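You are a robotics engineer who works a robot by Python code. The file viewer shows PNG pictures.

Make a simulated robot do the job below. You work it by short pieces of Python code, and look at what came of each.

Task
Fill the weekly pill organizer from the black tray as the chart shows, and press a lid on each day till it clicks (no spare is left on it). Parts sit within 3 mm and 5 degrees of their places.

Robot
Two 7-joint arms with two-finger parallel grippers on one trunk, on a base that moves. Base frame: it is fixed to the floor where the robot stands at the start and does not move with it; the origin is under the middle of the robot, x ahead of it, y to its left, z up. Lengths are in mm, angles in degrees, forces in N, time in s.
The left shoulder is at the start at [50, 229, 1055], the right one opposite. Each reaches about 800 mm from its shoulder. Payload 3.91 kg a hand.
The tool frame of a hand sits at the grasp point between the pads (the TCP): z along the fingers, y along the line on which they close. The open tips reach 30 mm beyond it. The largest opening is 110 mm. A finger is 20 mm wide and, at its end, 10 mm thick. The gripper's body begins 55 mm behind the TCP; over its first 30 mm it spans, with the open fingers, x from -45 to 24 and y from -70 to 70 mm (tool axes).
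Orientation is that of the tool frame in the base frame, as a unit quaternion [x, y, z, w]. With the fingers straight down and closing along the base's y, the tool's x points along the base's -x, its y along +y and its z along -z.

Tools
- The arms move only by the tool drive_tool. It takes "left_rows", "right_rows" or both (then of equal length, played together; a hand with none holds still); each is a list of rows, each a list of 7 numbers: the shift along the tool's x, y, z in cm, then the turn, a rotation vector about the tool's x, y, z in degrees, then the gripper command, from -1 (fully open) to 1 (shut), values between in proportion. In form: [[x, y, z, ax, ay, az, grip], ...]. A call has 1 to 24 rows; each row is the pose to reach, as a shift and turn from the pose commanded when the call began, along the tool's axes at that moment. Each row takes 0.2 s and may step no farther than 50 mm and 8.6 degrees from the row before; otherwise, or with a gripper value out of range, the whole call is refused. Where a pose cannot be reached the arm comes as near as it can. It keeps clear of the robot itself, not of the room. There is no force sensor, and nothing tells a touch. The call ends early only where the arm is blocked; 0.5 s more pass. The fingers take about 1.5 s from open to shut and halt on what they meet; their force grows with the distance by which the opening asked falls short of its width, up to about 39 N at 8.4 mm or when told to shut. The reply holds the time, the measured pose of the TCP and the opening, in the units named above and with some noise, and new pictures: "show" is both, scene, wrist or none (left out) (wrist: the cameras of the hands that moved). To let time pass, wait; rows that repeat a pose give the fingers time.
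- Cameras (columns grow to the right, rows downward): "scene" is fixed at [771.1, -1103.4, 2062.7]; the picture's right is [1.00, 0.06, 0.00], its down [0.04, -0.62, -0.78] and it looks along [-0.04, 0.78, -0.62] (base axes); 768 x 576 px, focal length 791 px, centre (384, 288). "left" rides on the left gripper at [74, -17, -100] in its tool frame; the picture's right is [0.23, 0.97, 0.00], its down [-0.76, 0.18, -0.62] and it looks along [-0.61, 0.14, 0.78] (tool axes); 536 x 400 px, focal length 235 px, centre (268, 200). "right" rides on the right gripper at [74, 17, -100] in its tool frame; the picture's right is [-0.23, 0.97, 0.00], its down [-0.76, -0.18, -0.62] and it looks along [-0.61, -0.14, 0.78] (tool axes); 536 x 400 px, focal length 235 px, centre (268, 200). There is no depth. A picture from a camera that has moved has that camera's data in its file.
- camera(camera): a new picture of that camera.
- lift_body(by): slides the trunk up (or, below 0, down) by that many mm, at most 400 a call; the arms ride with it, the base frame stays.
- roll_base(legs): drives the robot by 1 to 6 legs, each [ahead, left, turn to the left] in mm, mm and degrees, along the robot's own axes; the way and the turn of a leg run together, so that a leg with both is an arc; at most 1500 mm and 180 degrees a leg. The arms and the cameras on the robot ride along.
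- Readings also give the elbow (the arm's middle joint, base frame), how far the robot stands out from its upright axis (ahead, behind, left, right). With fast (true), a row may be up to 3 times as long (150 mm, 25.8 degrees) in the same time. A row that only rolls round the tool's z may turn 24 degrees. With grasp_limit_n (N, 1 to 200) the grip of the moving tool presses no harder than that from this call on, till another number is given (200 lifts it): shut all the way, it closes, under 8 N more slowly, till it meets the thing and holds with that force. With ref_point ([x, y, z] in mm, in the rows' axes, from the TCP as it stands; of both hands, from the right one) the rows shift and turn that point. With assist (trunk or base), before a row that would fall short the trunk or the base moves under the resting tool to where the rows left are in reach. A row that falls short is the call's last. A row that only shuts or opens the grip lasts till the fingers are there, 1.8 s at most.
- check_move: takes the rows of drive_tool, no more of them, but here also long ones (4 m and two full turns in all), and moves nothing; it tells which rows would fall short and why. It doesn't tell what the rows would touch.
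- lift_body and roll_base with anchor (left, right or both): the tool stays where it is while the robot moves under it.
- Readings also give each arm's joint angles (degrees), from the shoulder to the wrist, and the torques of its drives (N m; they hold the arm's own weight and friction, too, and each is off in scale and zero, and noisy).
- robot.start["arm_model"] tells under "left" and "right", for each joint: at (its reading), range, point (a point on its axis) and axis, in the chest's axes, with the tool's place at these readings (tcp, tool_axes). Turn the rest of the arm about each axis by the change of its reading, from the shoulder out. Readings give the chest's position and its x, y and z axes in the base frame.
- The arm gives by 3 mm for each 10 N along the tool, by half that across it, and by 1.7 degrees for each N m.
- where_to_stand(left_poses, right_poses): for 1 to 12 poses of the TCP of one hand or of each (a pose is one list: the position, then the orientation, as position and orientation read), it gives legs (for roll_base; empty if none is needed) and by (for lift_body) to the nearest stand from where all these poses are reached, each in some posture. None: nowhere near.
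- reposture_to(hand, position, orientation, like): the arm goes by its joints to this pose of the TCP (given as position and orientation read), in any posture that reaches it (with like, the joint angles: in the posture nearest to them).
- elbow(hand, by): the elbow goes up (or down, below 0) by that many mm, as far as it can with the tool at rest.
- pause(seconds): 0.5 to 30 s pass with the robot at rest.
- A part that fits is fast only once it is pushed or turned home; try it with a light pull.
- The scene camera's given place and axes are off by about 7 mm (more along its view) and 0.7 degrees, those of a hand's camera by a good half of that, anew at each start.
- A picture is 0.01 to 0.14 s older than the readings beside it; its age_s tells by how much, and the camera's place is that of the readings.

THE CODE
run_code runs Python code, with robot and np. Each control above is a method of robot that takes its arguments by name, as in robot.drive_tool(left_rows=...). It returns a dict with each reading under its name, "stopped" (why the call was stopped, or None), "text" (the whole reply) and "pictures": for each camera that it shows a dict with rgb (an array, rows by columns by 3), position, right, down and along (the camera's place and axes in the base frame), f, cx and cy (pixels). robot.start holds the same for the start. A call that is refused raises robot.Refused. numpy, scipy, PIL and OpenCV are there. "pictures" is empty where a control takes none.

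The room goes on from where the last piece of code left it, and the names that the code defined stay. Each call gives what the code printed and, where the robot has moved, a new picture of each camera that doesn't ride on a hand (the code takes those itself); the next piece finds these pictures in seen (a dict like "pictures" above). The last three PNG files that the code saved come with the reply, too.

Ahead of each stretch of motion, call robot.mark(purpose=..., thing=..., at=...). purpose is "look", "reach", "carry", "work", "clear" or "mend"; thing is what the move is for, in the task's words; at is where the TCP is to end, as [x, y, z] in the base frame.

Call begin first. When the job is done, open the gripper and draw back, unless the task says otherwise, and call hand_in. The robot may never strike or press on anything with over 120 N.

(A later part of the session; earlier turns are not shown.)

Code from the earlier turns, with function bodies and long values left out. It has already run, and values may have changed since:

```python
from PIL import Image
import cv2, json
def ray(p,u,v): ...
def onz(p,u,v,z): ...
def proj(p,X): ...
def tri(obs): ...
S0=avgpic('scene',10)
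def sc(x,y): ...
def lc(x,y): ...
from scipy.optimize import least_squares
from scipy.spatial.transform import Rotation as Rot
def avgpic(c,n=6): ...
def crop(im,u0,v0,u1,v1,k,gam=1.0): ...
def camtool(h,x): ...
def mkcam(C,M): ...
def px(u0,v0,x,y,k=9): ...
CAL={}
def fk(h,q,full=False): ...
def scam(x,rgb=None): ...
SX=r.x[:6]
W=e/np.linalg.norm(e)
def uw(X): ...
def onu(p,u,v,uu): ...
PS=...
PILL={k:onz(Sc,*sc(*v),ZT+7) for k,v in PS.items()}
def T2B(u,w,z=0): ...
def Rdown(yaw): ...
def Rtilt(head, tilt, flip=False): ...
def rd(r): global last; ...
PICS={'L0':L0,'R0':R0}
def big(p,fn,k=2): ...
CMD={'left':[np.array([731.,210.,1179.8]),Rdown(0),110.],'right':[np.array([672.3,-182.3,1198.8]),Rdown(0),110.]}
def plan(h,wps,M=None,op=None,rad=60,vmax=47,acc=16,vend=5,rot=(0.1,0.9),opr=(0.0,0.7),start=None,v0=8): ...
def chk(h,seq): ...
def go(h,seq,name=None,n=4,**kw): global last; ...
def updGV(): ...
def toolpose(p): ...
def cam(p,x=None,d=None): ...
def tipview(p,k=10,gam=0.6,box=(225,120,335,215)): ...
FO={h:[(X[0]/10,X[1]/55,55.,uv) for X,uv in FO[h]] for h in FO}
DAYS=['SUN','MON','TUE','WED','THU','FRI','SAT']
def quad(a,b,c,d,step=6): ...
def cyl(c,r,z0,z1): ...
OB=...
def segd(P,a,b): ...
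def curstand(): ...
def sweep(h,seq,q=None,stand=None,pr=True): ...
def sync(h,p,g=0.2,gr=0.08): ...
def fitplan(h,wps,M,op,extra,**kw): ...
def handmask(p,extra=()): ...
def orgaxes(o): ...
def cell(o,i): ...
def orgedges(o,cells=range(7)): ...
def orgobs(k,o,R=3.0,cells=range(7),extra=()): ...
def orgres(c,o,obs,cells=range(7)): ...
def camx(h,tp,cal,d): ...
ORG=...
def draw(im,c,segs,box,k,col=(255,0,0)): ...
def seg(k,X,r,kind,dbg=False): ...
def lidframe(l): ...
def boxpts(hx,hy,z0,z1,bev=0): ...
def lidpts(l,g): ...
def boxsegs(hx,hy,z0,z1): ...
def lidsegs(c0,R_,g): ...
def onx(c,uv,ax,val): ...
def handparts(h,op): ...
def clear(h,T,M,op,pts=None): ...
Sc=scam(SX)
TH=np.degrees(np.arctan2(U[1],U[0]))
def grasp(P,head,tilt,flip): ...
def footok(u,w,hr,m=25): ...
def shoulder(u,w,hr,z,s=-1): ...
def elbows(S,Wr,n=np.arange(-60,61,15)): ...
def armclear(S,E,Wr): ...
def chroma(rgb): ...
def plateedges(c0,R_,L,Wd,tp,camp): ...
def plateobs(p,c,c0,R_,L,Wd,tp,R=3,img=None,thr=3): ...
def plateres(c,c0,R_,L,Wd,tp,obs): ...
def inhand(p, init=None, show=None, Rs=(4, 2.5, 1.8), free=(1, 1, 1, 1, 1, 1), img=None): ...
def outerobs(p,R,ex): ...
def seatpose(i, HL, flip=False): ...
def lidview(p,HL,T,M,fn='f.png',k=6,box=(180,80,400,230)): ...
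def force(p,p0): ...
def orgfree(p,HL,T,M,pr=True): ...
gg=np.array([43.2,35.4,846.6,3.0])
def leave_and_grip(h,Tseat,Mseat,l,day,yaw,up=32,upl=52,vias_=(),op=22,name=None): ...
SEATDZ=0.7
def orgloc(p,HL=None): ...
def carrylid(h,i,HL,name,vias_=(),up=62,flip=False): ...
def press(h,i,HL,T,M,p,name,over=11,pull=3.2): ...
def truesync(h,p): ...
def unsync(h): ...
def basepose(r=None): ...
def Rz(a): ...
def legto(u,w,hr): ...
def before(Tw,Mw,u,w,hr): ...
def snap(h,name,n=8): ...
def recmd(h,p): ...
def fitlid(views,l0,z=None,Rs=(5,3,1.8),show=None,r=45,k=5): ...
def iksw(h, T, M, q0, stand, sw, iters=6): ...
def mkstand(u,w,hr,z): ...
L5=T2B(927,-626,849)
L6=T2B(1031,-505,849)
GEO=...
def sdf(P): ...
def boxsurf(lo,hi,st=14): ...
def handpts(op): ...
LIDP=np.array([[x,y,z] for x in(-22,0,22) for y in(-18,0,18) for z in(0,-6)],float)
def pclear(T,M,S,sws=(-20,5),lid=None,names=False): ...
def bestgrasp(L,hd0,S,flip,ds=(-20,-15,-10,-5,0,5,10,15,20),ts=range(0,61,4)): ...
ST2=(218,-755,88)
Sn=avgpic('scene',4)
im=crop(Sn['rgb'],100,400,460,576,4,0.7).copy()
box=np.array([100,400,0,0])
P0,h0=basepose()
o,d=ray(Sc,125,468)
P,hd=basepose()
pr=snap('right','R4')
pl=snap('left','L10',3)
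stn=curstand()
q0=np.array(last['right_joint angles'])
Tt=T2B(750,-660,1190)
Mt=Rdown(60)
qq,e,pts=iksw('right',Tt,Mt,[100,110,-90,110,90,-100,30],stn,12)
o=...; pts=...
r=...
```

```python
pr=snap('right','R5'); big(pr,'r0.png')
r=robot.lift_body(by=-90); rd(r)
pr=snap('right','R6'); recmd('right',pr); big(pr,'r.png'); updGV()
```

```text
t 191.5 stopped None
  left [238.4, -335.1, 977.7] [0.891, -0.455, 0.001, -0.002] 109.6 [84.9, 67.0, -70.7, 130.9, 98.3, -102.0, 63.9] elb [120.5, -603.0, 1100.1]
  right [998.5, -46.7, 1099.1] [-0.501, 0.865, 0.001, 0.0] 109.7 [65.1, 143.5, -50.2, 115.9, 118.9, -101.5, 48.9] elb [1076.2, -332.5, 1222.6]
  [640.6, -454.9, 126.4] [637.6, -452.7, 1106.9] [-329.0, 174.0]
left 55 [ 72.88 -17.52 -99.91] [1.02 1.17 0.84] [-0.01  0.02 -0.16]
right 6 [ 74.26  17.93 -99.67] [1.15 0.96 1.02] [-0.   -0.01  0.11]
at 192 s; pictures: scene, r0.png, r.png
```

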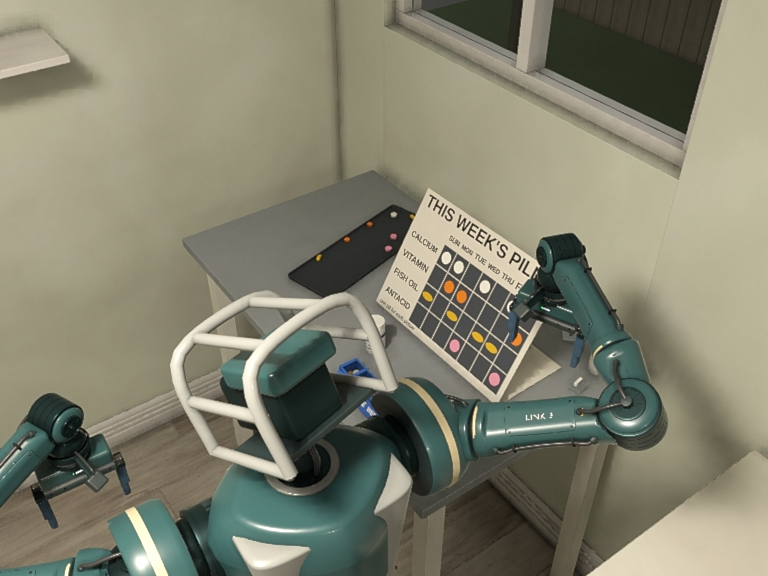

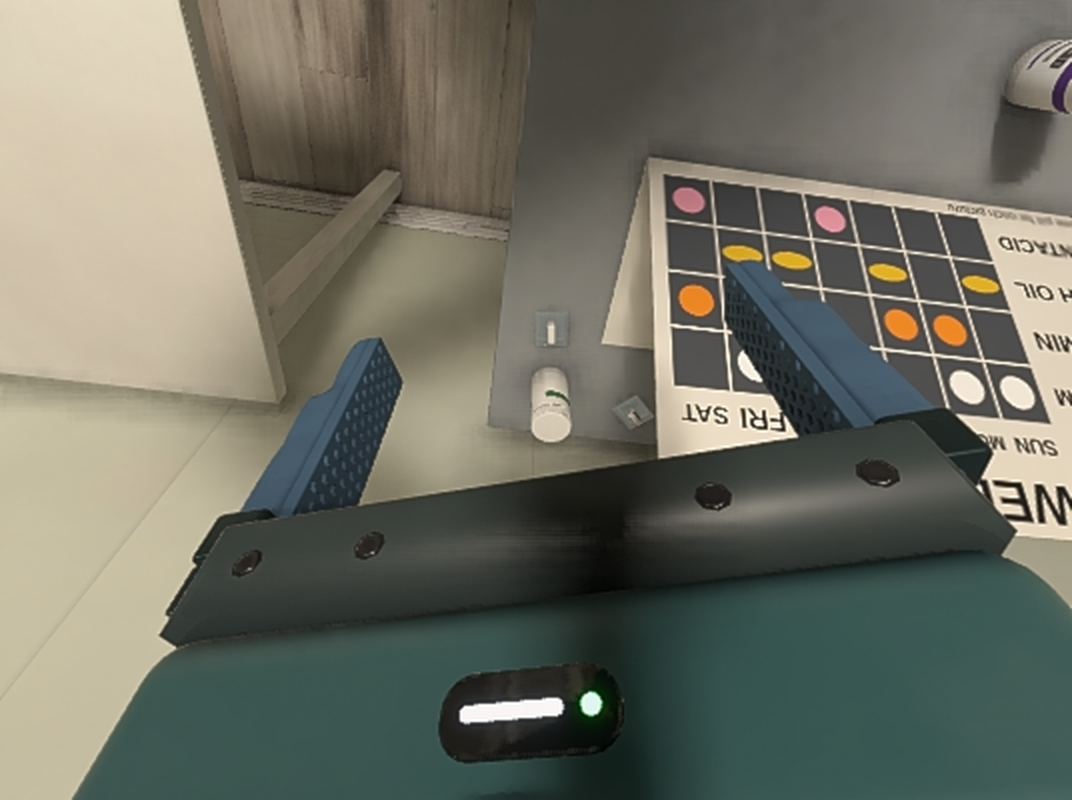

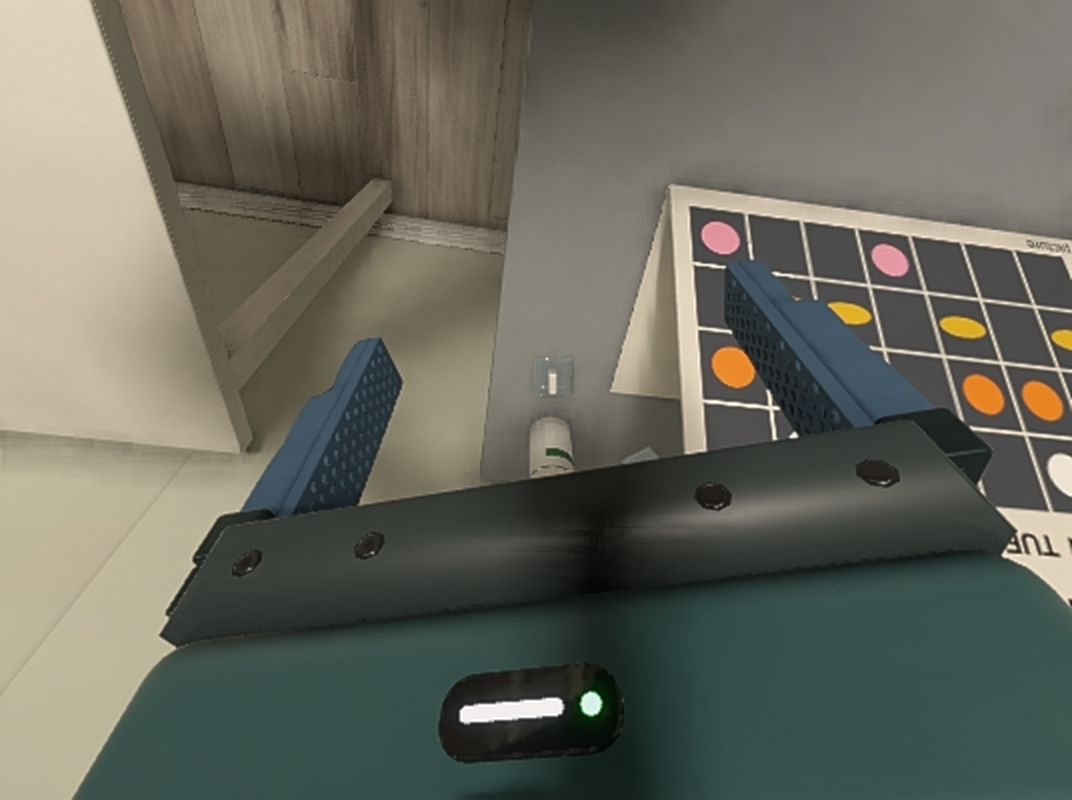

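```python
# chart marks: initial 3D from the scene camera on the chart plane
a=GEO['cBR']; nrm=np.cross(GEO['cBL']-a,GEO['cTR']-a); nrm/=np.linalg.norm(nrm)
MK=dict(w0=(652,343),w1=(696,375),w3=(787,442),w5=(883,515),o1=(661,443),o2=(705,479),o6=(896,626),y0=(586,479),y2=(671,546),y4=(762,619),y5=(809,658),p3=(681,651),p6=(820,767))
M3={}
for n,uv in MK.items(): o,d=ray(Sc,*sc(*uv)); M3[n]=o+d*((a-o)@nrm)/(d@nrm)
def mark(rgb,c,X,n,mask=None):
    uv=proj(c,X); zc=(X-c['position'])@c['along']; r=int(c['f']*27/zc*1.25)+3
    if zc<50 or not(r<uv[0]<rgb.shape[1]-r-1 and r<uv[1]<rgb.shape[0]-r-1): return None
    u0,v0=int(uv[0])-r,int(uv[1])-r; K=4
    im=cv2.resize(rgb[v0:v0+2*r,u0:u0+2*r,0].astype(np.float32),None,fx=K,fy=K,interpolation=cv2.INTER_CUBIC); lo,hi=np.percentile(im,20),np.percentile(im,97)
    m=cv2.morphologyEx((im>(lo+hi)/2).astype(np.uint8),cv2.MORPH_OPEN,np.ones((int(r*K*.16)+1,)*2,np.uint8))
    nl,lab,stt,cen=cv2.connectedComponentsWithStats(m)
    if nl<2: return None
    i=min(range(1,nl),key=lambda i:np.linalg.norm(cen[i]-r*K)); x,y,w_,h_,ar=stt[i]
    if np.linalg.norm(cen[i]-r*K)>r*K*.4 or x==0 or y==0 or x+w_>=2*r*K or y+h_>=2*r*K: return None
    if mask is not None and (cv2.resize(mask[v0:v0+2*r,u0:u0+2*r],None,fx=K,fy=K,interpolation=cv2.INTER_NEAREST)[lab==i]).any(): return None
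    return (cen[i]+.5)/K-.5+[u0,v0]
MO=[]
for k in['L2','park','R2','R3','R4','R5','R6']:
    for n,X in M3.items():
        uv=mark(PICS[k]['rgb'],cam(k),X,n,handmask(PICS[k]))
        if uv is not None: MO.append((k,n,uv))
for n,X in M3.items():
    uv=mark(S0['rgb'],Sc,X,n)
    if uv is not None: MO.append(('S',n,uv))
print({k:sum(1 for m in MO if m[0]==k) for k in['L2','park','R2','R3','R4','R5','R6','S']})
ORG0=ORG.copy()
def BAR(ks_org0=('R2',),ks_org1=('R3','R4','park'),extraF=()):
    global SX,Sc,ORG
    ks=sorted({m[0] for m in MO if m[0]!='S'}|set(ks_org0)|set(ks_org1)); tp={k:toolpose(PICS[k]) for k in ks}; names=list(M3)
    cells={k:(list(range(7)) if k in ks_org0 else [0,1,2]) for k in ks}
    OO={k:orgobs(k,ORG0 if k in ks_org0 else ORG,2.5,cells[k]) for k in list(ks_org0)+list(ks_org1)}
    x0=np.r_[CAL['right'],SX,ORG[:3],0,0,0,np.zeros(6*len(ks)),np.concatenate([M3[n] for n in names])]
    def f(x):
        D=x[18:18+6*len(ks)].reshape(-1,6); X=dict(zip(names,x[18+6*len(ks):].reshape(-1,3))); ct=mkcam(*camtool('right',x[:6]))
        cs={k:camx(PICS[k]['h'],tp[k],x[:6] if PICS[k]['h']=='right' else CAL['left'],d) for k,d in zip(ks,D)}; cs['S']=scam(x[6:12])
        out=[x[:3]/3,x[3:6]/.35,x[6:9]/6,x[9:12]/.6,x[15:18]/.5,(D/[.8,.8,.8,.1,.1,.1]).ravel()]
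        for sx,sy,o,uv in FO['right']: out.append((proj(ct,np.array([sx*9.73,sy*(o+.6),30])+x[15:18])-uv)/.4)
        for k,n,uv in MO: out.append((proj(cs[k],X[n])-uv)/.4)
        for k,o in OO.items():
            if o: out.append(orgres(cs[k],ORG0 if k in ks_org0 else np.r_[x[12:15],ORG[3:]],o,cells[k])/.8)
        for n,uv in PS.items():
            if n in('W1','W2','W3','O1','P1','P3','Y2','Y3','O3'): out.append((proj(cs['S'],PILL[n])-sc(*uv))/.7)
        return np.concatenate(out)
    r=least_squares(f,x0,loss='soft_l1',f_scale=1.5); x=r.x; sd=np.sqrt(np.diag(np.linalg.inv(r.jac.T@r.jac)))
    CAL['right']=x[:6]; SX=x[6:12]; Sc=scam(SX); ORG=np.r_[x[12:15],ORG[3:]]
    for k,d in zip(ks,x[18:18+6*len(ks)].reshape(-1,6)): PICS[k]['d']=d
    for n,X in zip(names,x[18+6*len(ks):].reshape(-1,3)): M3[n]=X
    print('cal',x[:6].round(2),sd[:6].round(2),'fo',x[15:18].round(2),'scene',SX.round(2),'org',ORG.round(2),'med',np.median(np.abs(r.fun)).round(2),{k:len(o) for k,o in OO.items()})
    for k in ks: print(' ',k,PICS[k]['d'].round(2))
FO['right']=[(a_,b_,54.85,uv) for a_,b_,_,uv in FO['right']]
BAR();BAR()
c5,c6=cam('R5'),cam('R6')
b2=tri([(c5,*lc(551,424)),(Sc,*sc(1205,635))]); print('b2 top',uw(b2[0]),b2[0].round(1),b2[1])
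cb=tri([(c5,*lc(649,158)),(c6,*lc(669,184)),(cam('R3'),*lc(628,289))]); print('BR',uw(cb[0]),cb[1])
Pm=np.array(list(M3.values())); mc=Pm.mean(0); nrm=np.linalg.svd(Pm-mc)[2][2]
def onplane(c,uv): o,d=ray(c,*uv); return o+d*((mc-o)@nrm)/(d@nrm)
print('TR',uw(onplane(Sc,sc(1068,419))),'BR',uw(onplane(Sc,sc(830,858))),'edge',uw(onplane(c5,lc(658,455))),uw(onplane(c6,lc(684,450))),'TL',uw(onplane(Sc,sc(590,98))))
print('seam',[ (onu(c5,*lc(*uv),uu)@W).round() for uv in[(0,697),(232,404)] for uu in(1095,1115)],'baseboard',[uw(onz(c,*lc(*uv),0)) for c,uv in[(c5,(250,182)),(c5,(505,218)),(c6,(190,183)),(c6,(500,230))]],'table back',uw(onz(c5,*lc(490,426),841.5)))
l5=fitlid(['R5','R6'],np.r_[L5[:2],52],show='t.png',r=25,k=9); l6=fitlid(['R5'],np.r_[L6[:2],86],show='b.png',r=25,k=9)
```

```text
{'L2': 11, 'park': 0, 'R2': 2, 'R3': 4, 'R4': 8, 'R5': 7, 'R6': 2, 'S': 13}
code76:46: RuntimeWarning: invalid value encountered in sqrt
  r=least_squares(f,x0,loss='soft_l1',f_scale=1.5); x=r.x; sd=np.sqrt(np.diag(np.linalg.inv(r.jac.T@r.jac)))
cal [ 2.99 -4.07 -5.06  0.11 -0.04 -0.02] [0.68 0.62 0.62 0.09 0.12 0.09] fo [-0.13 -0.17 -0.49] scene [ 1.04  0.27 -0.28 -0.62 -0.07  0.07] org [709.49   2.2   38.46 870.73  38.35  36.76  30.54] med 0.21 {'R2': 148, 'R3': 18, 'R4': 72, 'park': 52}
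  L2 [ 0.71 -0.56  0.21 -0.01 -0.02 -0.07]
  R2 [ 0.48 -0.9   1.6  -0.02 -0.06  0.13]
  R3 [-0.12  0.06 -0.12 -0.01 -0.01 -0.  ]
  R4 [ 0.13 -1.18  0.31 -0.1  -0.05 -0.02]
  R5 [ 0.28  0.25  0.32  0.04 -0.   -0.01]
  R6 [ 0.39  0.   -0.16 -0.01 -0.03 -0.02]
  park [-0.26  0.11  0.34 -0.01 -0.01  0.03]
cal [ 2.87 -4.16 -5.28  0.08  0.01 -0.04] [0.68 0.61 0.64 0.09 0.12 0.09] fo [-0.15 -0.15 -0.6 ] scene [ 0.37  0.89 -0.58 -0.62 -0.08  0.06] org [709.76   1.88  38.43 870.73  38.35  36.76  30.54] med 0.21 {'R2': 148, 'R3': 29, 'R4': 72, 'park': 72}
  L2 [ 0.7  -0.84  0.23 -0.02 -0.02 -0.07]
  R2 [ 0.64 -1.05  1.48 -0.03 -0.09  0.11]
  R3 [-0.13  0.13 -0.02 -0.01  0.02 -0.02]
  R4 [ 0.27 -1.31  0.34 -0.09 -0.07  0.  ]
  R5 [ 0.22  0.29  0.33  0.04 -0.   -0.01]
  R6 [ 0.31  0.03 -0.12 -0.01 -0.02 -0.02]
  park [-0.28  0.16  0.7  -0.02 -0.02  0.01]
b2 top [ 999. -613.  925.] [1163.6  145.2  924.6] [2.0, 2.0]
BR [ 750. -567.  843.] [0.9, 1.2, 0.4]
TR [ -460. -1639.  2425.] BR [ 423. -871. 1322.] edge [  -26. -1054.  2035.] [   22. -1091.  1918.] TL [-60303. -75342.  61127.]
seam [np.float64(-995.0), np.float64(-1011.0), np.float64(-997.0), np.float64(-1012.0)] baseboard [array([ 1095., -1358.,    -0.]), array([1090., -700.,    0.]), array([ 1091., -1452.,     0.]), array([1093., -706.,    0.])] table back [1084. -676.  842.]
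lid [1115.2   95.3   48.6] [ 931. -622.  847.] n [35, 36] med 0.15
lid [1118.9  254.4   86.2] [1033. -500.  847.] n [34] med 0.26
at 192 s; pictures: t.png, b.png
```

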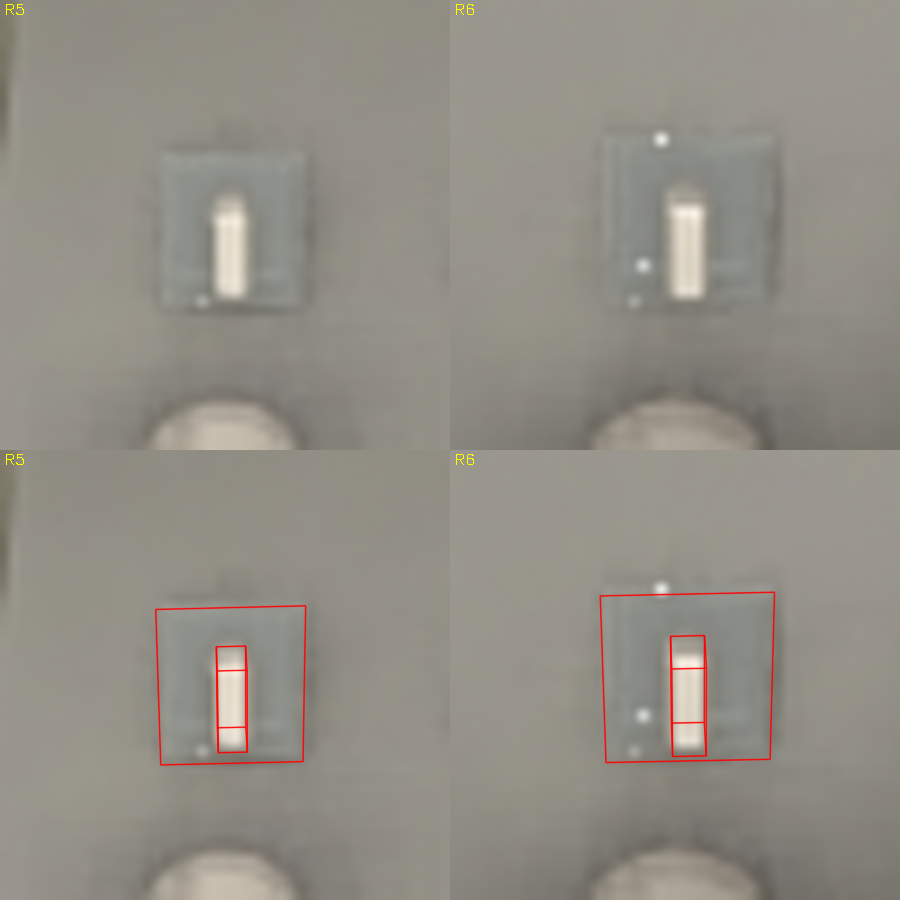

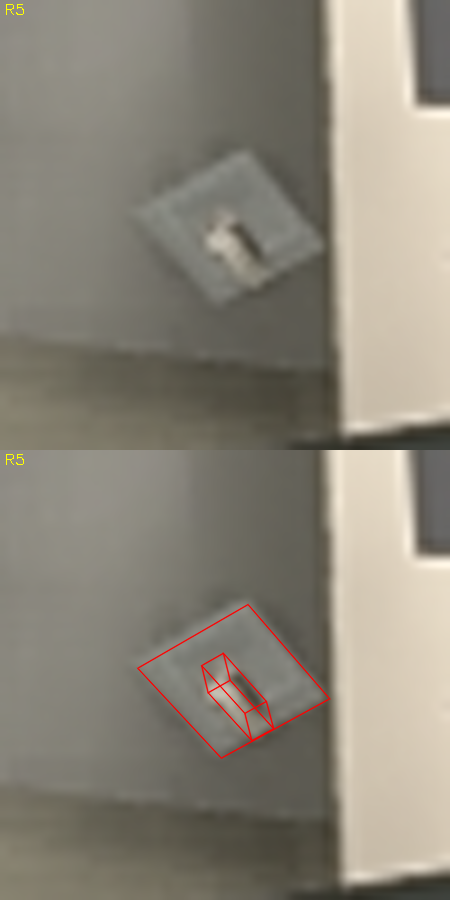

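```python
good=[n for n in M3 if sum(1 for m in MO if m[1]==n)>=3]; Pm=np.array([M3[n] for n in good]); mc=Pm.mean(0); nrm=np.linalg.svd(Pm-mc)[2][2]; print(good,((Pm-mc)@nrm).round(1),nrm)
MO=[m for m in MO if m[1] in good]; M3={n:M3[n] for n in good}
print('TR',uw(onplane(Sc,sc(1068,419))),'BR',uw(onplane(Sc,sc(830,858))),'edge',uw(onplane(c5,lc(658,455))),uw(onplane(c6,lc(684,450))),'TL',uw(onplane(Sc,sc(590,98))),'BL',uw(onplane(Sc,sc(406,493))))
a_=crop(PICS['R5']['rgb'],240,205,300,245,12).astype(float); a_=((a_-70)*2.8).clip(0,255).astype(np.uint8)
b_=crop(S0['rgb'],610,280,670,380,4.8).astype(float); b_=((b_-110)*2.8).clip(0,255).astype(np.uint8)
Image.fromarray(np.hstack([a_,b_])).save('t.png')
for uu in(1085,1100,1115): print(uu,'scene',[(onu(Sc,*px(500,280,*uv,8),uu)@W).round(1) for uv in[(1212,10),(1060,590)]],'R5',[(onu(c5,*lc(*uv),uu)@W).round(1) for uv in[(534,447),(533,472)]])
GEO['b2']=T2B(1000,-613); L5=np.r_[l5[:2],849]; L6=np.r_[l6[:2],849]
stn=curstand(); S=np.array([stn[0],stn[1],stn[3]])+Rz(stn[2])@np.array([50,-229,0]); print(uw(S))
for d in(0,8):
    for t in(0,8,15,22): print(d,t,pclear(*grasp(L5,49.5+d,t,False),S,names=True))
```

```text
['w0', 'w1', 'o1', 'o2', 'o6', 'y0', 'y2', 'y4', 'p3', 'p6'] [ 0.1  0.2  0.  -0.4  0.1  0.   0.  -0.3  0.1  0.2] [-0.66716106 -0.55452523  0.49739108]
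TR [ 899. -564. 1106.] BR [ 751. -568.  847.] edge [ 882. -565. 1076.] [ 847. -566. 1016.] TL [ 890. -143. 1104.] BL [ 741. -146.  843.]
1085 scene [np.float64(-632.3), np.float64(-634.2)] R5 [np.float64(-618.7), np.float64(-619.7)]
1100 scene [np.float64(-623.2), np.float64(-625.2)] R5 [np.float64(-616.5), np.float64(-617.6)]
1115 scene [np.float64(-614.1), np.float64(-616.1)] R5 [np.float64(-614.4), np.float64(-615.6)]
[ 446. -710. 1107.]
0 0 ({'chart': (21, 'wj'), 'b2': (13, 'box'), 'b1': (355, 'cam'), 'wall': (118, 'box')}, 494)
0 8 ({'chart': (14, 'wj'), 'b2': (24, 'box'), 'b1': (348, 'cam'), 'wall': (131, 'box')}, 464)
0 15 ({'chart': (16, 'wj'), 'b2': (35, 'box'), 'b1': (342, 'cam'), 'wall': (142, 'box')}, 439)
0 22 ({'chart': (16, 'body'), 'b2': (37, 'tip'), 'b1': (338, 'cam'), 'wall': (154, 'box')}, 415)
8 0 ({'chart': (21, 'wj'), 'b2': (13, 'box'), 'b1': (362, 'body'), 'wall': (116, 'box')}, 494)
8 8 ({'chart': (18, 'wj'), 'b2': (23, 'box'), 'b1': (358, 'body'), 'wall': (128, 'box')}, 465)
8 15 ({'chart': (24, 'wj'), 'b2': (34, 'box'), 'b1': (354, 'body'), 'wall': (139, 'box')}, 439)
8 22 ({'chart': (25, 'body'), 'b2': (35, 'tip'), 'b1': (351, 'body'), 'wall': (150, 'box')}, 416)
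at 192 s; pictures: t.png
```

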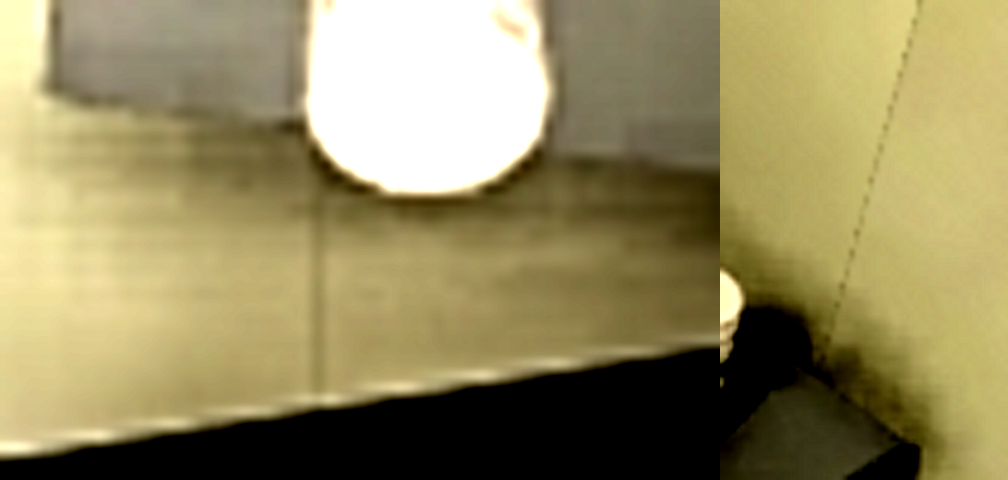

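```python
WALLU=1106.; GEO.update(cBR=T2B(750,-566,842),cTR=T2B(900,-563,1107),cBL=T2B(741,-143,842))
OB['chart']=quad(GEO['cBL'],GEO['cBR'],GEO['cTR'],T2B(891,-141,1107)); OB['b2']=cyl(GEO['b2'],23.5,842,926)
def sweep2(seq,lid=None,start=None,sws=(-20,5),pr=True):
    worst={}; prev=start or CMD['right']; dm=0
    for i,(T_,M_,op) in enumerate(seq):
        for Ti,Mi in[((T_+prev[0])/2,Rot.from_matrix([prev[1],M_]).mean().as_matrix()),(T_,M_)]:
            o,d=pclear(Ti,Mi,S,sws,lid,True); dm=max(dm,d)
            for on,(v,n) in o.items():
                if v<worst.get(on,(1e9,))[0]: worst[on]=(v,n,i)
        prev=(T_,M_)
    if pr: print('clearance2',worst,'reach',dm)
    return min(v[0] for v in worst.values())
Th=T2B(905,-665,955); Mh=Rtilt(57,14)
seq=plan('right',[T2B(850,-685,1030),Th],Mh,22,rad=90,acc=12,vend=4)
assert sweep2(seq,sws=(-20,5,30))>25 and sweep('right',seq)>20 and chk('right',seq)
robot.mark(purpose='reach',thing='lid for SUN',at=[float(l5[0]),float(l5[1]),879.])
p=go('right',seq,'R7',n=10); big(p,'r.png')
Image.fromarray(tipview(p,box=(215,115,325,210))).save('f.png')
```

```text
clearance2 {'chart': (48, 'body', 7), 'b2': (67, 'tip', 7), 'b1': (381, 'tip', 0), 'wall': (162, 'box', 7)} reach 418
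clearance {'chart': (50, 'body', 7), 'table': (160, 'body', 7), 'b2': (66, 'tip', 7), 'wall': (162, 'box', 7), 'b1': (344, 'tip', 0), 'b3': (460, 'body', 7)} ik 0.0
8 rows: every row is in reach
R7 t 193.6 stop None cmd [1122.1   45.8  955. ] read-cmd [ 2.5 -1.  -1.2] cam-cmd [ 1.6 -0.3 -0.8] fk-cmd [ 1.4 -0.5 -1.3] rot [-0.07 -0.16  0.03] [-0.01 -0.18 -0.05] open 22.0 elb [ 674. -913. 1171.] [ 74. 135. -82. 101.  92. -73.  38.] chest z 1106.9
  !! ["right joints allow a turn about the tool's z of: [130.0, -210.0]"]
at 194 s; pictures: scene, r.png, f.png
```

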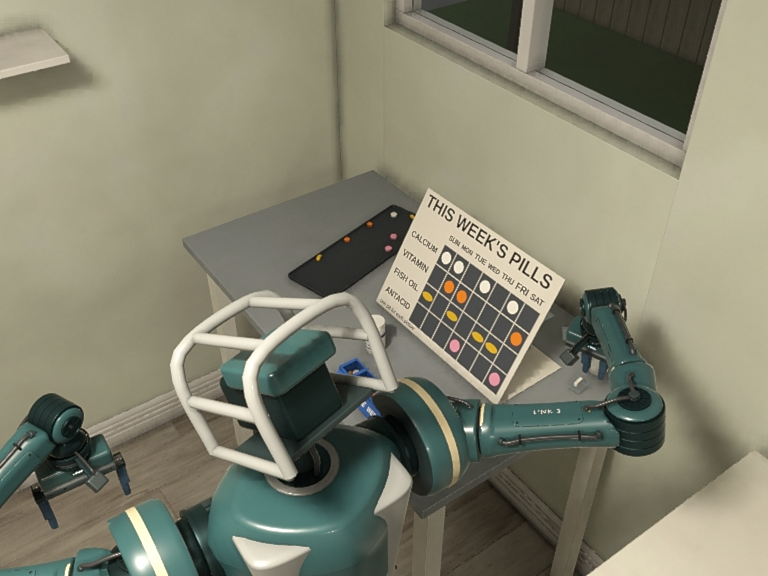

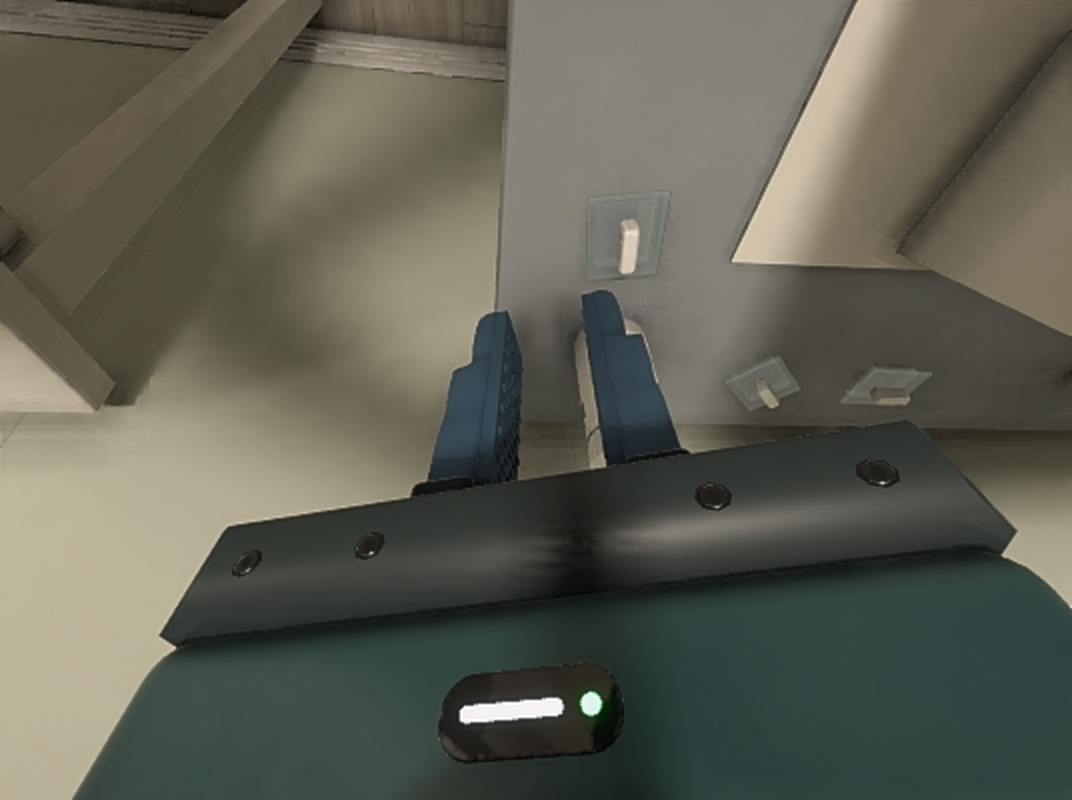

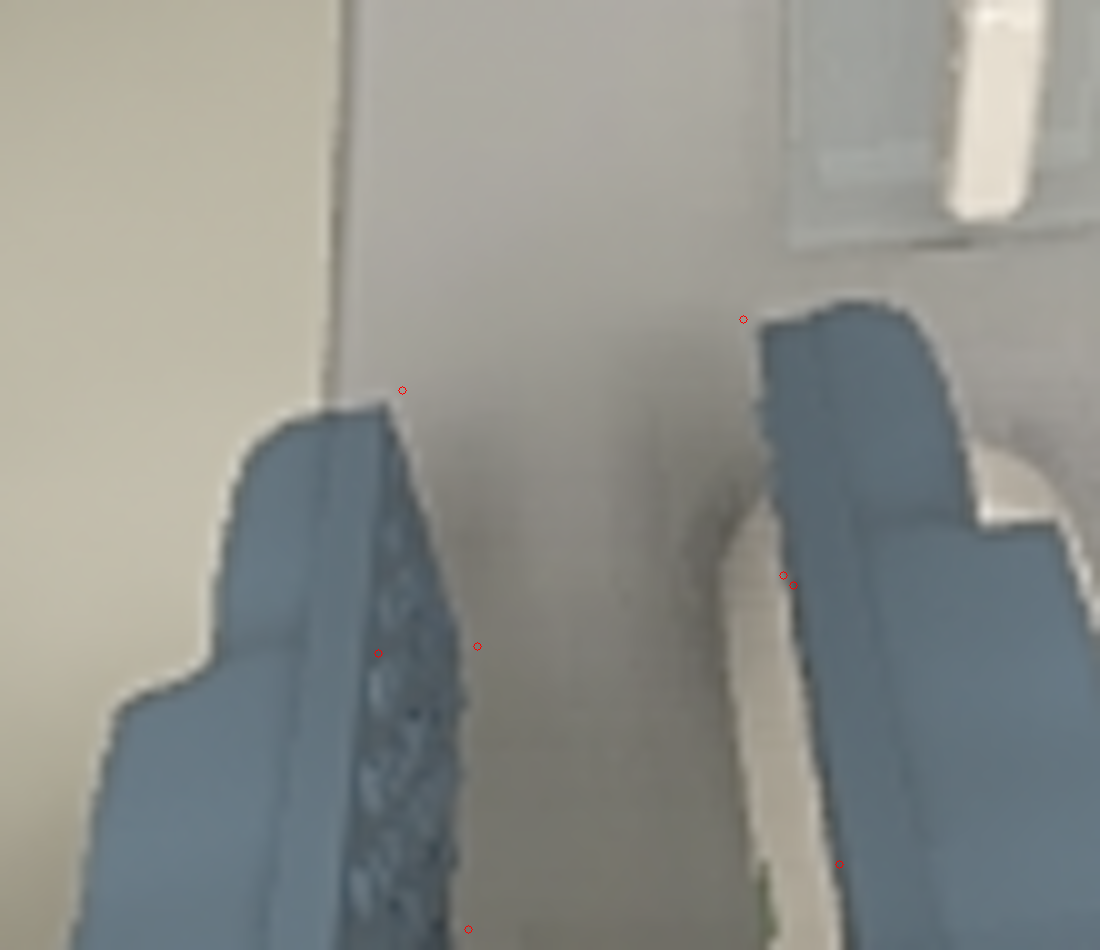

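```python
sync('right',p,0.2)
FO['right']+=[(1,-1,11.,px(215,115,387,402,10)),(-1,-1,11.,px(215,115,460,650,10)),(1,1,11.,px(215,115,758,326,10))]
BAR()
c7=cam('R7')
print('prop foot',uw(onz(c7,*lc(897,250),845)),uw(onz(c7,*lc(1070,36),845)),'foot corner',uw(onz(c7,*lc(733,261),845)))
wp=onz(c7,*lc(897,250),845)@W
def onw(c,uv,ww): o,d=ray(c,*uv); return o+d*(ww-o@W)/(d@W)
print('prop edge',uw(onw(c7,lc(935,273),wp)),uw(onw(c7,lc(1070,334),wp)))
X7=onz(c7,*lc(886,386),846.6); print(uw(X7))
l5=fitlid(['R7'],l5,show='t.png',r=35,k=6); l6=fitlid(['R7','R5'],l6,show='b.png',r=28,k=8); l7=fitlid(['R7'],np.r_[X7[:2],TH+90],show='c.png',r=32,k=8)
print('scene corner of 7',uw(onz(Sc,*px(500,280,439,287,8),845)))
```

```text
cal [ 2.74 -4.15 -5.22  0.08  0.02 -0.06] [0.66 0.6  0.66 0.09 0.12 0.09] fo [-0.12 -0.18 -0.66] scene [ 0.27  0.94 -0.86 -0.62 -0.08  0.06] org [709.8    1.89  38.45 870.73  38.35  36.76  30.54] med 0.23 {'R2': 148, 'R3': 29, 'R4': 72, 'park': 71}
  L2 [ 0.66 -0.83  0.23 -0.03 -0.02 -0.07]
  R2 [ 0.64 -1.06  1.53 -0.03 -0.09  0.11]
  R3 [-0.14  0.1   0.02 -0.01  0.02 -0.02]
  R4 [ 0.35 -1.32  0.33 -0.09 -0.07 -0.  ]
  R5 [ 0.22  0.29  0.34  0.05 -0.   -0.01]
  R6 [ 0.3   0.04 -0.11 -0.   -0.02 -0.02]
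  park [-0.29  0.18  0.75 -0.02 -0.03  0.01]
prop foot [ 927. -484.  845.] [ 840. -484.  845.] foot corner [ 939. -565.  845.]
prop edge [ 921. -484.  871.] [ 903. -484.  929.]
[1028. -414.  847.]
lid [1115.    95.3   48.5] [ 930. -622.  847.] n [32] med 0.21
lid [1119.1  254.3   84.6] [1033. -500.  847.] n [36, 35] med 0.25
lid [1063.9  322.3  126.3] [1032. -413.  847.] n [31] med 0.22
scene corner of 7 [1050. -434.  845.]
at 194 s; pictures: t.png, b.png, c.png
```

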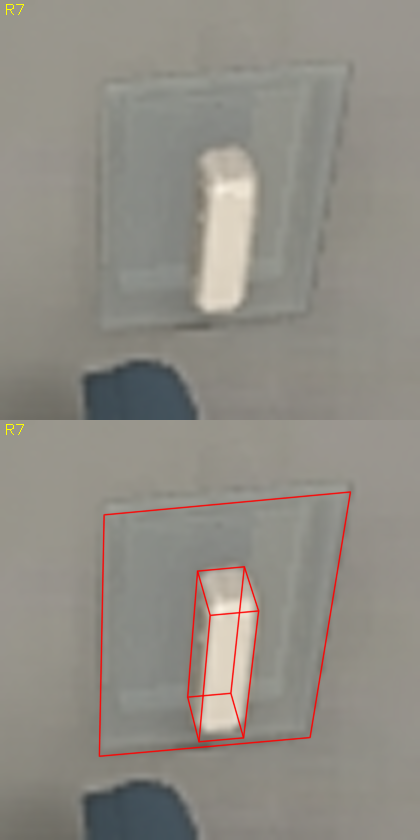

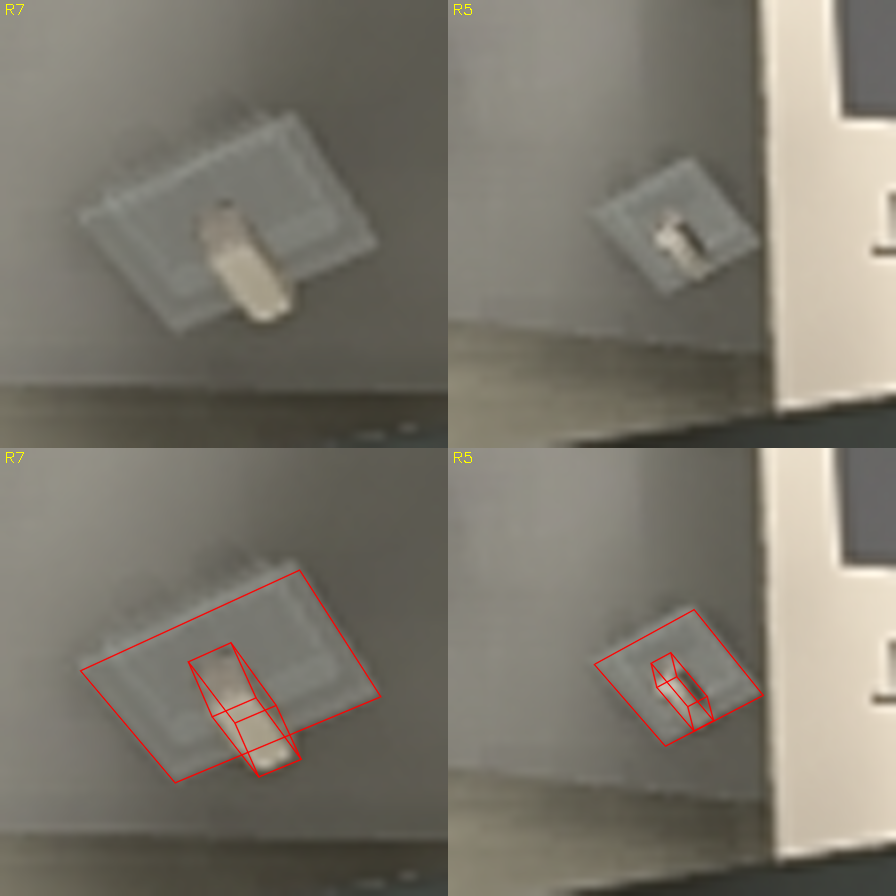

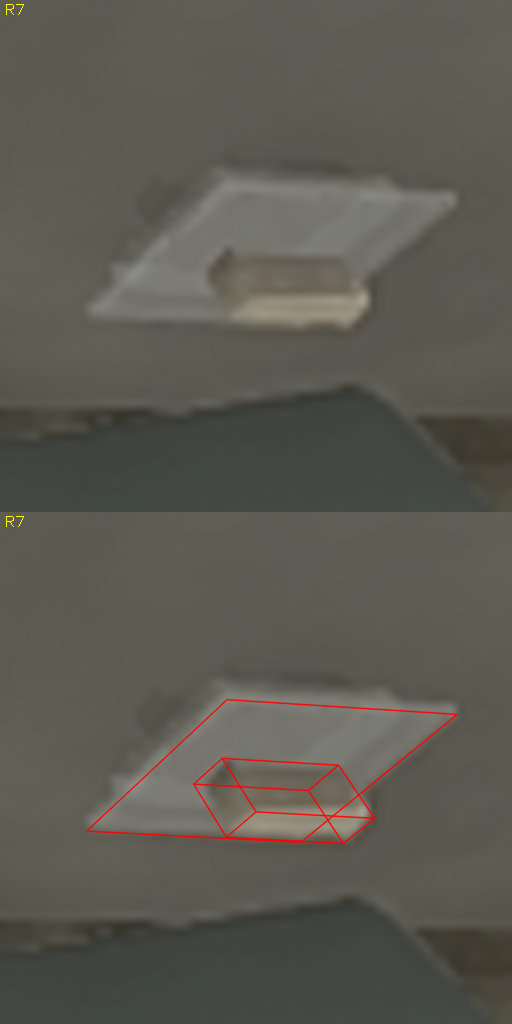

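```python
_sdf=sdf
def sdf(P):
    D=_sdf(P); a_=T2B(929,-484,842); b_=T2B(872,-484,1040); D[0]=np.minimum(D[0],np.minimum(segd(P,a_,b_),segd(P,T2B(880,-484,842),b_))-4); return D
def grasp2(l,head,t,flip,gap=1.7):
    M_=Rtilt(head,t,flip); f=np.array([np.cos(np.radians(head)),np.sin(np.radians(head)),0]); tr=np.radians(t)
    xs,ss=np.meshgrid(np.linspace(-10,10,81),np.linspace(0,25,101)); hh=10*np.sin(tr)+xs*np.sin(tr)+ss*np.cos(tr); al=xs*np.cos(tr)-ss*np.sin(tr); m=hh<11.5-gap
    tip=np.array([l[0],l[1],gg[2]+gap+10*np.sin(tr)])-f*al[m].mean()
    return tip-30*M_[:,2],M_
def hlinit(l,T_,M_,head):
    return M_.T@(np.array([l[0],l[1],gg[2]])-T_),M_.T@lidframe([0,0,head])
Tg,Mg=grasp2(l5,50,5,False,2.0); print(uw(Tg),hlinit(l5,Tg,Mg,50)[0])
seq=plan('right',[Tg+[0,0,30]-6*W,Tg],Mg,22,rad=25,acc=10,vend=2,rot=(0,0.8))+[[Tg,Mg,22],[Tg,Mg,0]]
assert sweep2(seq,sws=(-20,5,30))>13 and chk('right',seq)
p=go('right',seq,'lid5b',n=10,grasp_limit_n=25); print(p['r']['right_joint torques'])
HL=inhand(p,init=hlinit(l5,Tg,Mg,50),show='f.png'); big(p,'r.png')
```

```text
[ 928. -622.  879.] [ 9.58043217e-01 -9.28124077e-14  3.27987084e+01]
clearance2 {'chart': (20, 'wj', 4), 'b2': (22, 'box', 5), 'b1': (352, 'cam', 5), 'wall': (131, 'box', 3)} reach 475
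8 rows: every row is in reach
lid5b t 196.6 stop None cmd [1113.8   93.8  879.4] read-cmd [0.8 0.2 1. ] cam-cmd [-0.  -0.1  0.1] fk-cmd [ 1.9 -1.   0.2] rot [ 0.14  0.13 -0.04] [ 0.12  0.2  -0.17] open 6.9 elb [ 725. -847. 1140.] [ 76. 119. -93.  85.  95. -71.  43.] chest z 1111.1
  !! ["right joints allow a turn about the tool's z of: [130.0, -210.0]"]
[-0.99, 3.57, 4.4, -1.62, -0.04, -0.02, 0.06]
in hand [ 2.53 -0.41 32.51] [ 0.1  0.7 -0. ] n [10  0  3  3] med 0.36
at 197 s; pictures: scene, f.png, r.png
```

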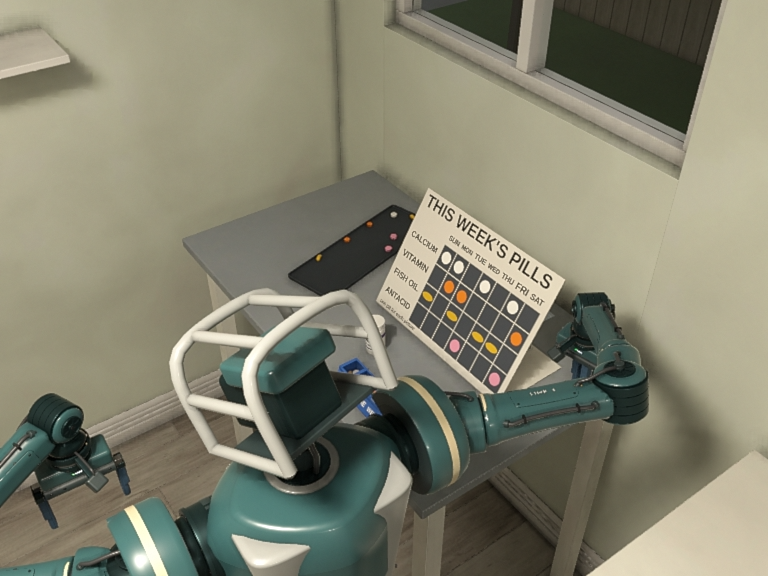

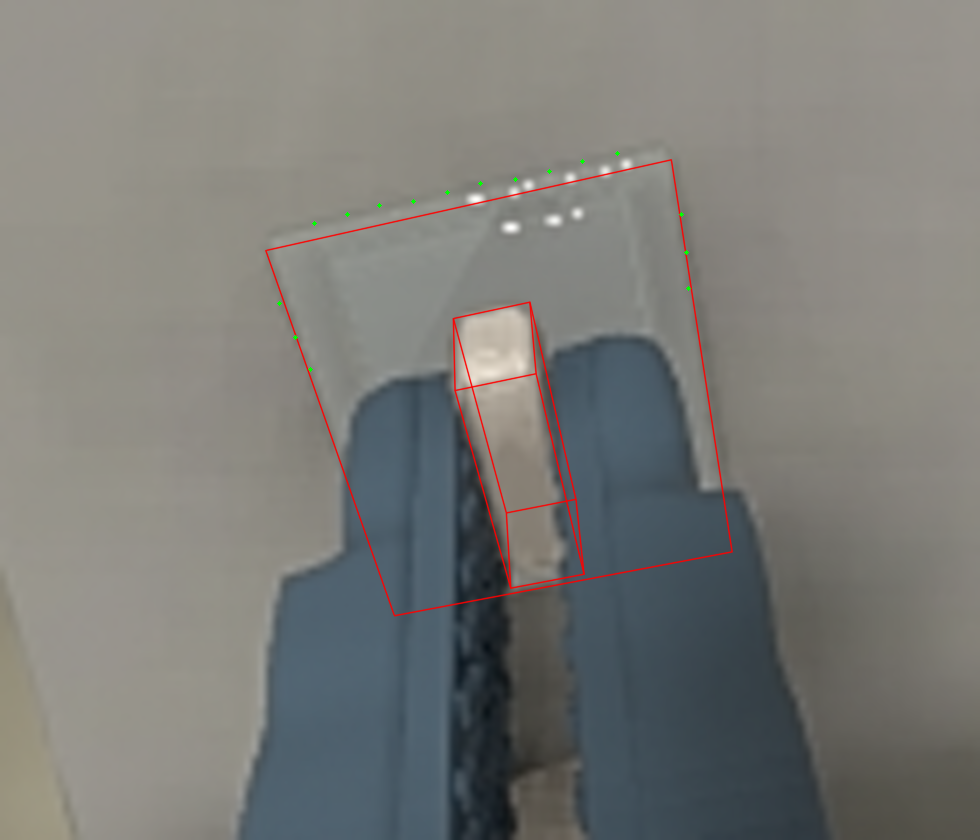

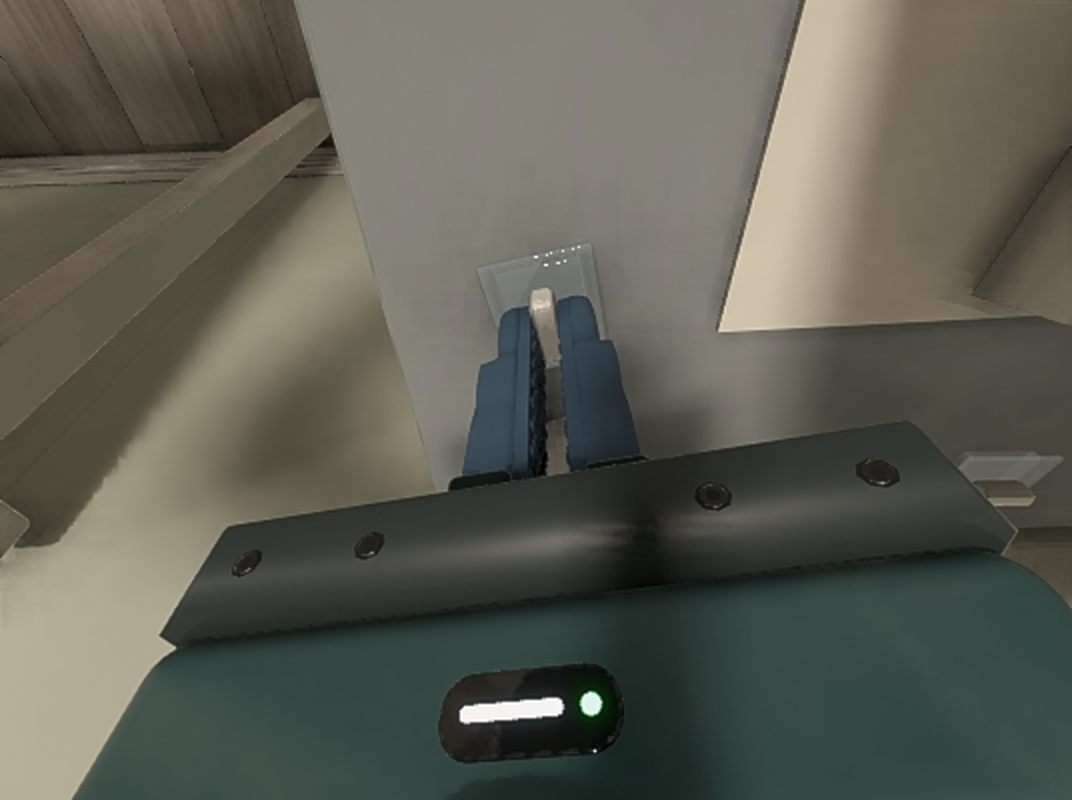

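```python
HL5i=hlinit(l5,Tg,Mg,50); HL=(np.array([2.2,-0.45,33.1]),HL5i[1])
def carry2(i,HL,name,wps,flip=False,rot=(0.1,0.87),hov=9,pre=()):
    T_,M_=seatpose(i,HL,flip); T_=T_+[0,0,SEATDZ]; Th=T_+[0,0,hov]; pre=list(pre)
    seq=pre+fitplan('right',list(wps)+[Th+[0,0,45],Th],M_,None,len(pre),rad=60,vend=2,rot=rot,start=pre[-1] if pre else None)
    if sweep2(seq,LIDP@HL[1].T+HL[0],sws=(-20,5,20))>13 and chk('right',seq):
        robot.mark(purpose='carry',thing='lid onto '+DAYS[i],at=[float(v) for v in T_])
        p=go('right',seq,name,n=10); return p,T_,M_
    raise RuntimeError('not moved')
T0=CMD['right'][0]
p,T,M=carry2(0,HL,'lid5c',[T0+[0,0,30]-8*W,T2B(880,-680,950),T2B(730,-620,975),T2B(620,-440,975)])
c=lidview(p,HL,T,M,box=(140,70,360,220)); big(p,'r.png')
```

```text
clearance2 {'chart': (21, 'wj', 0), 'b2': (27, 'lid', 0), 'b1': (50, 'lid', 14), 'wall': (131, 'box', 0)} reach 474
17 rows: every row is in reach
lid5c t 200.4 stop None cmd [637.4  91.9 916.6] read-cmd [-1.5  0.5 -0.9] cam-cmd [-1.7  1.8 -1.6] fk-cmd [-0.3 -0.1 -1. ] rot [-0.26 -0.06 -0.14] [-0.23 -0.17 -0.22] open 7.0 elb [ 712. -562. 1052.] [  66.   61.  -60.  107.   78. -105.  130.] chest z 1107.9
  !! ["right joints allow a turn about the tool's z of: [40.0, -300.0]"]
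rim fit d [-0.71 -0.47  0.5  -0.02 -0.09  0.3 ] n 40 0 med 0.2
lid - seat (u,w,z) [-1.33  1.38  8.4 ] rot [-0.27 -0.2   0.18] torq [10.59, 2.99, 4.97, 0.66, 0.06, 0.07, 0.08]
at 200 s; pictures: scene, f.png, r.png
```

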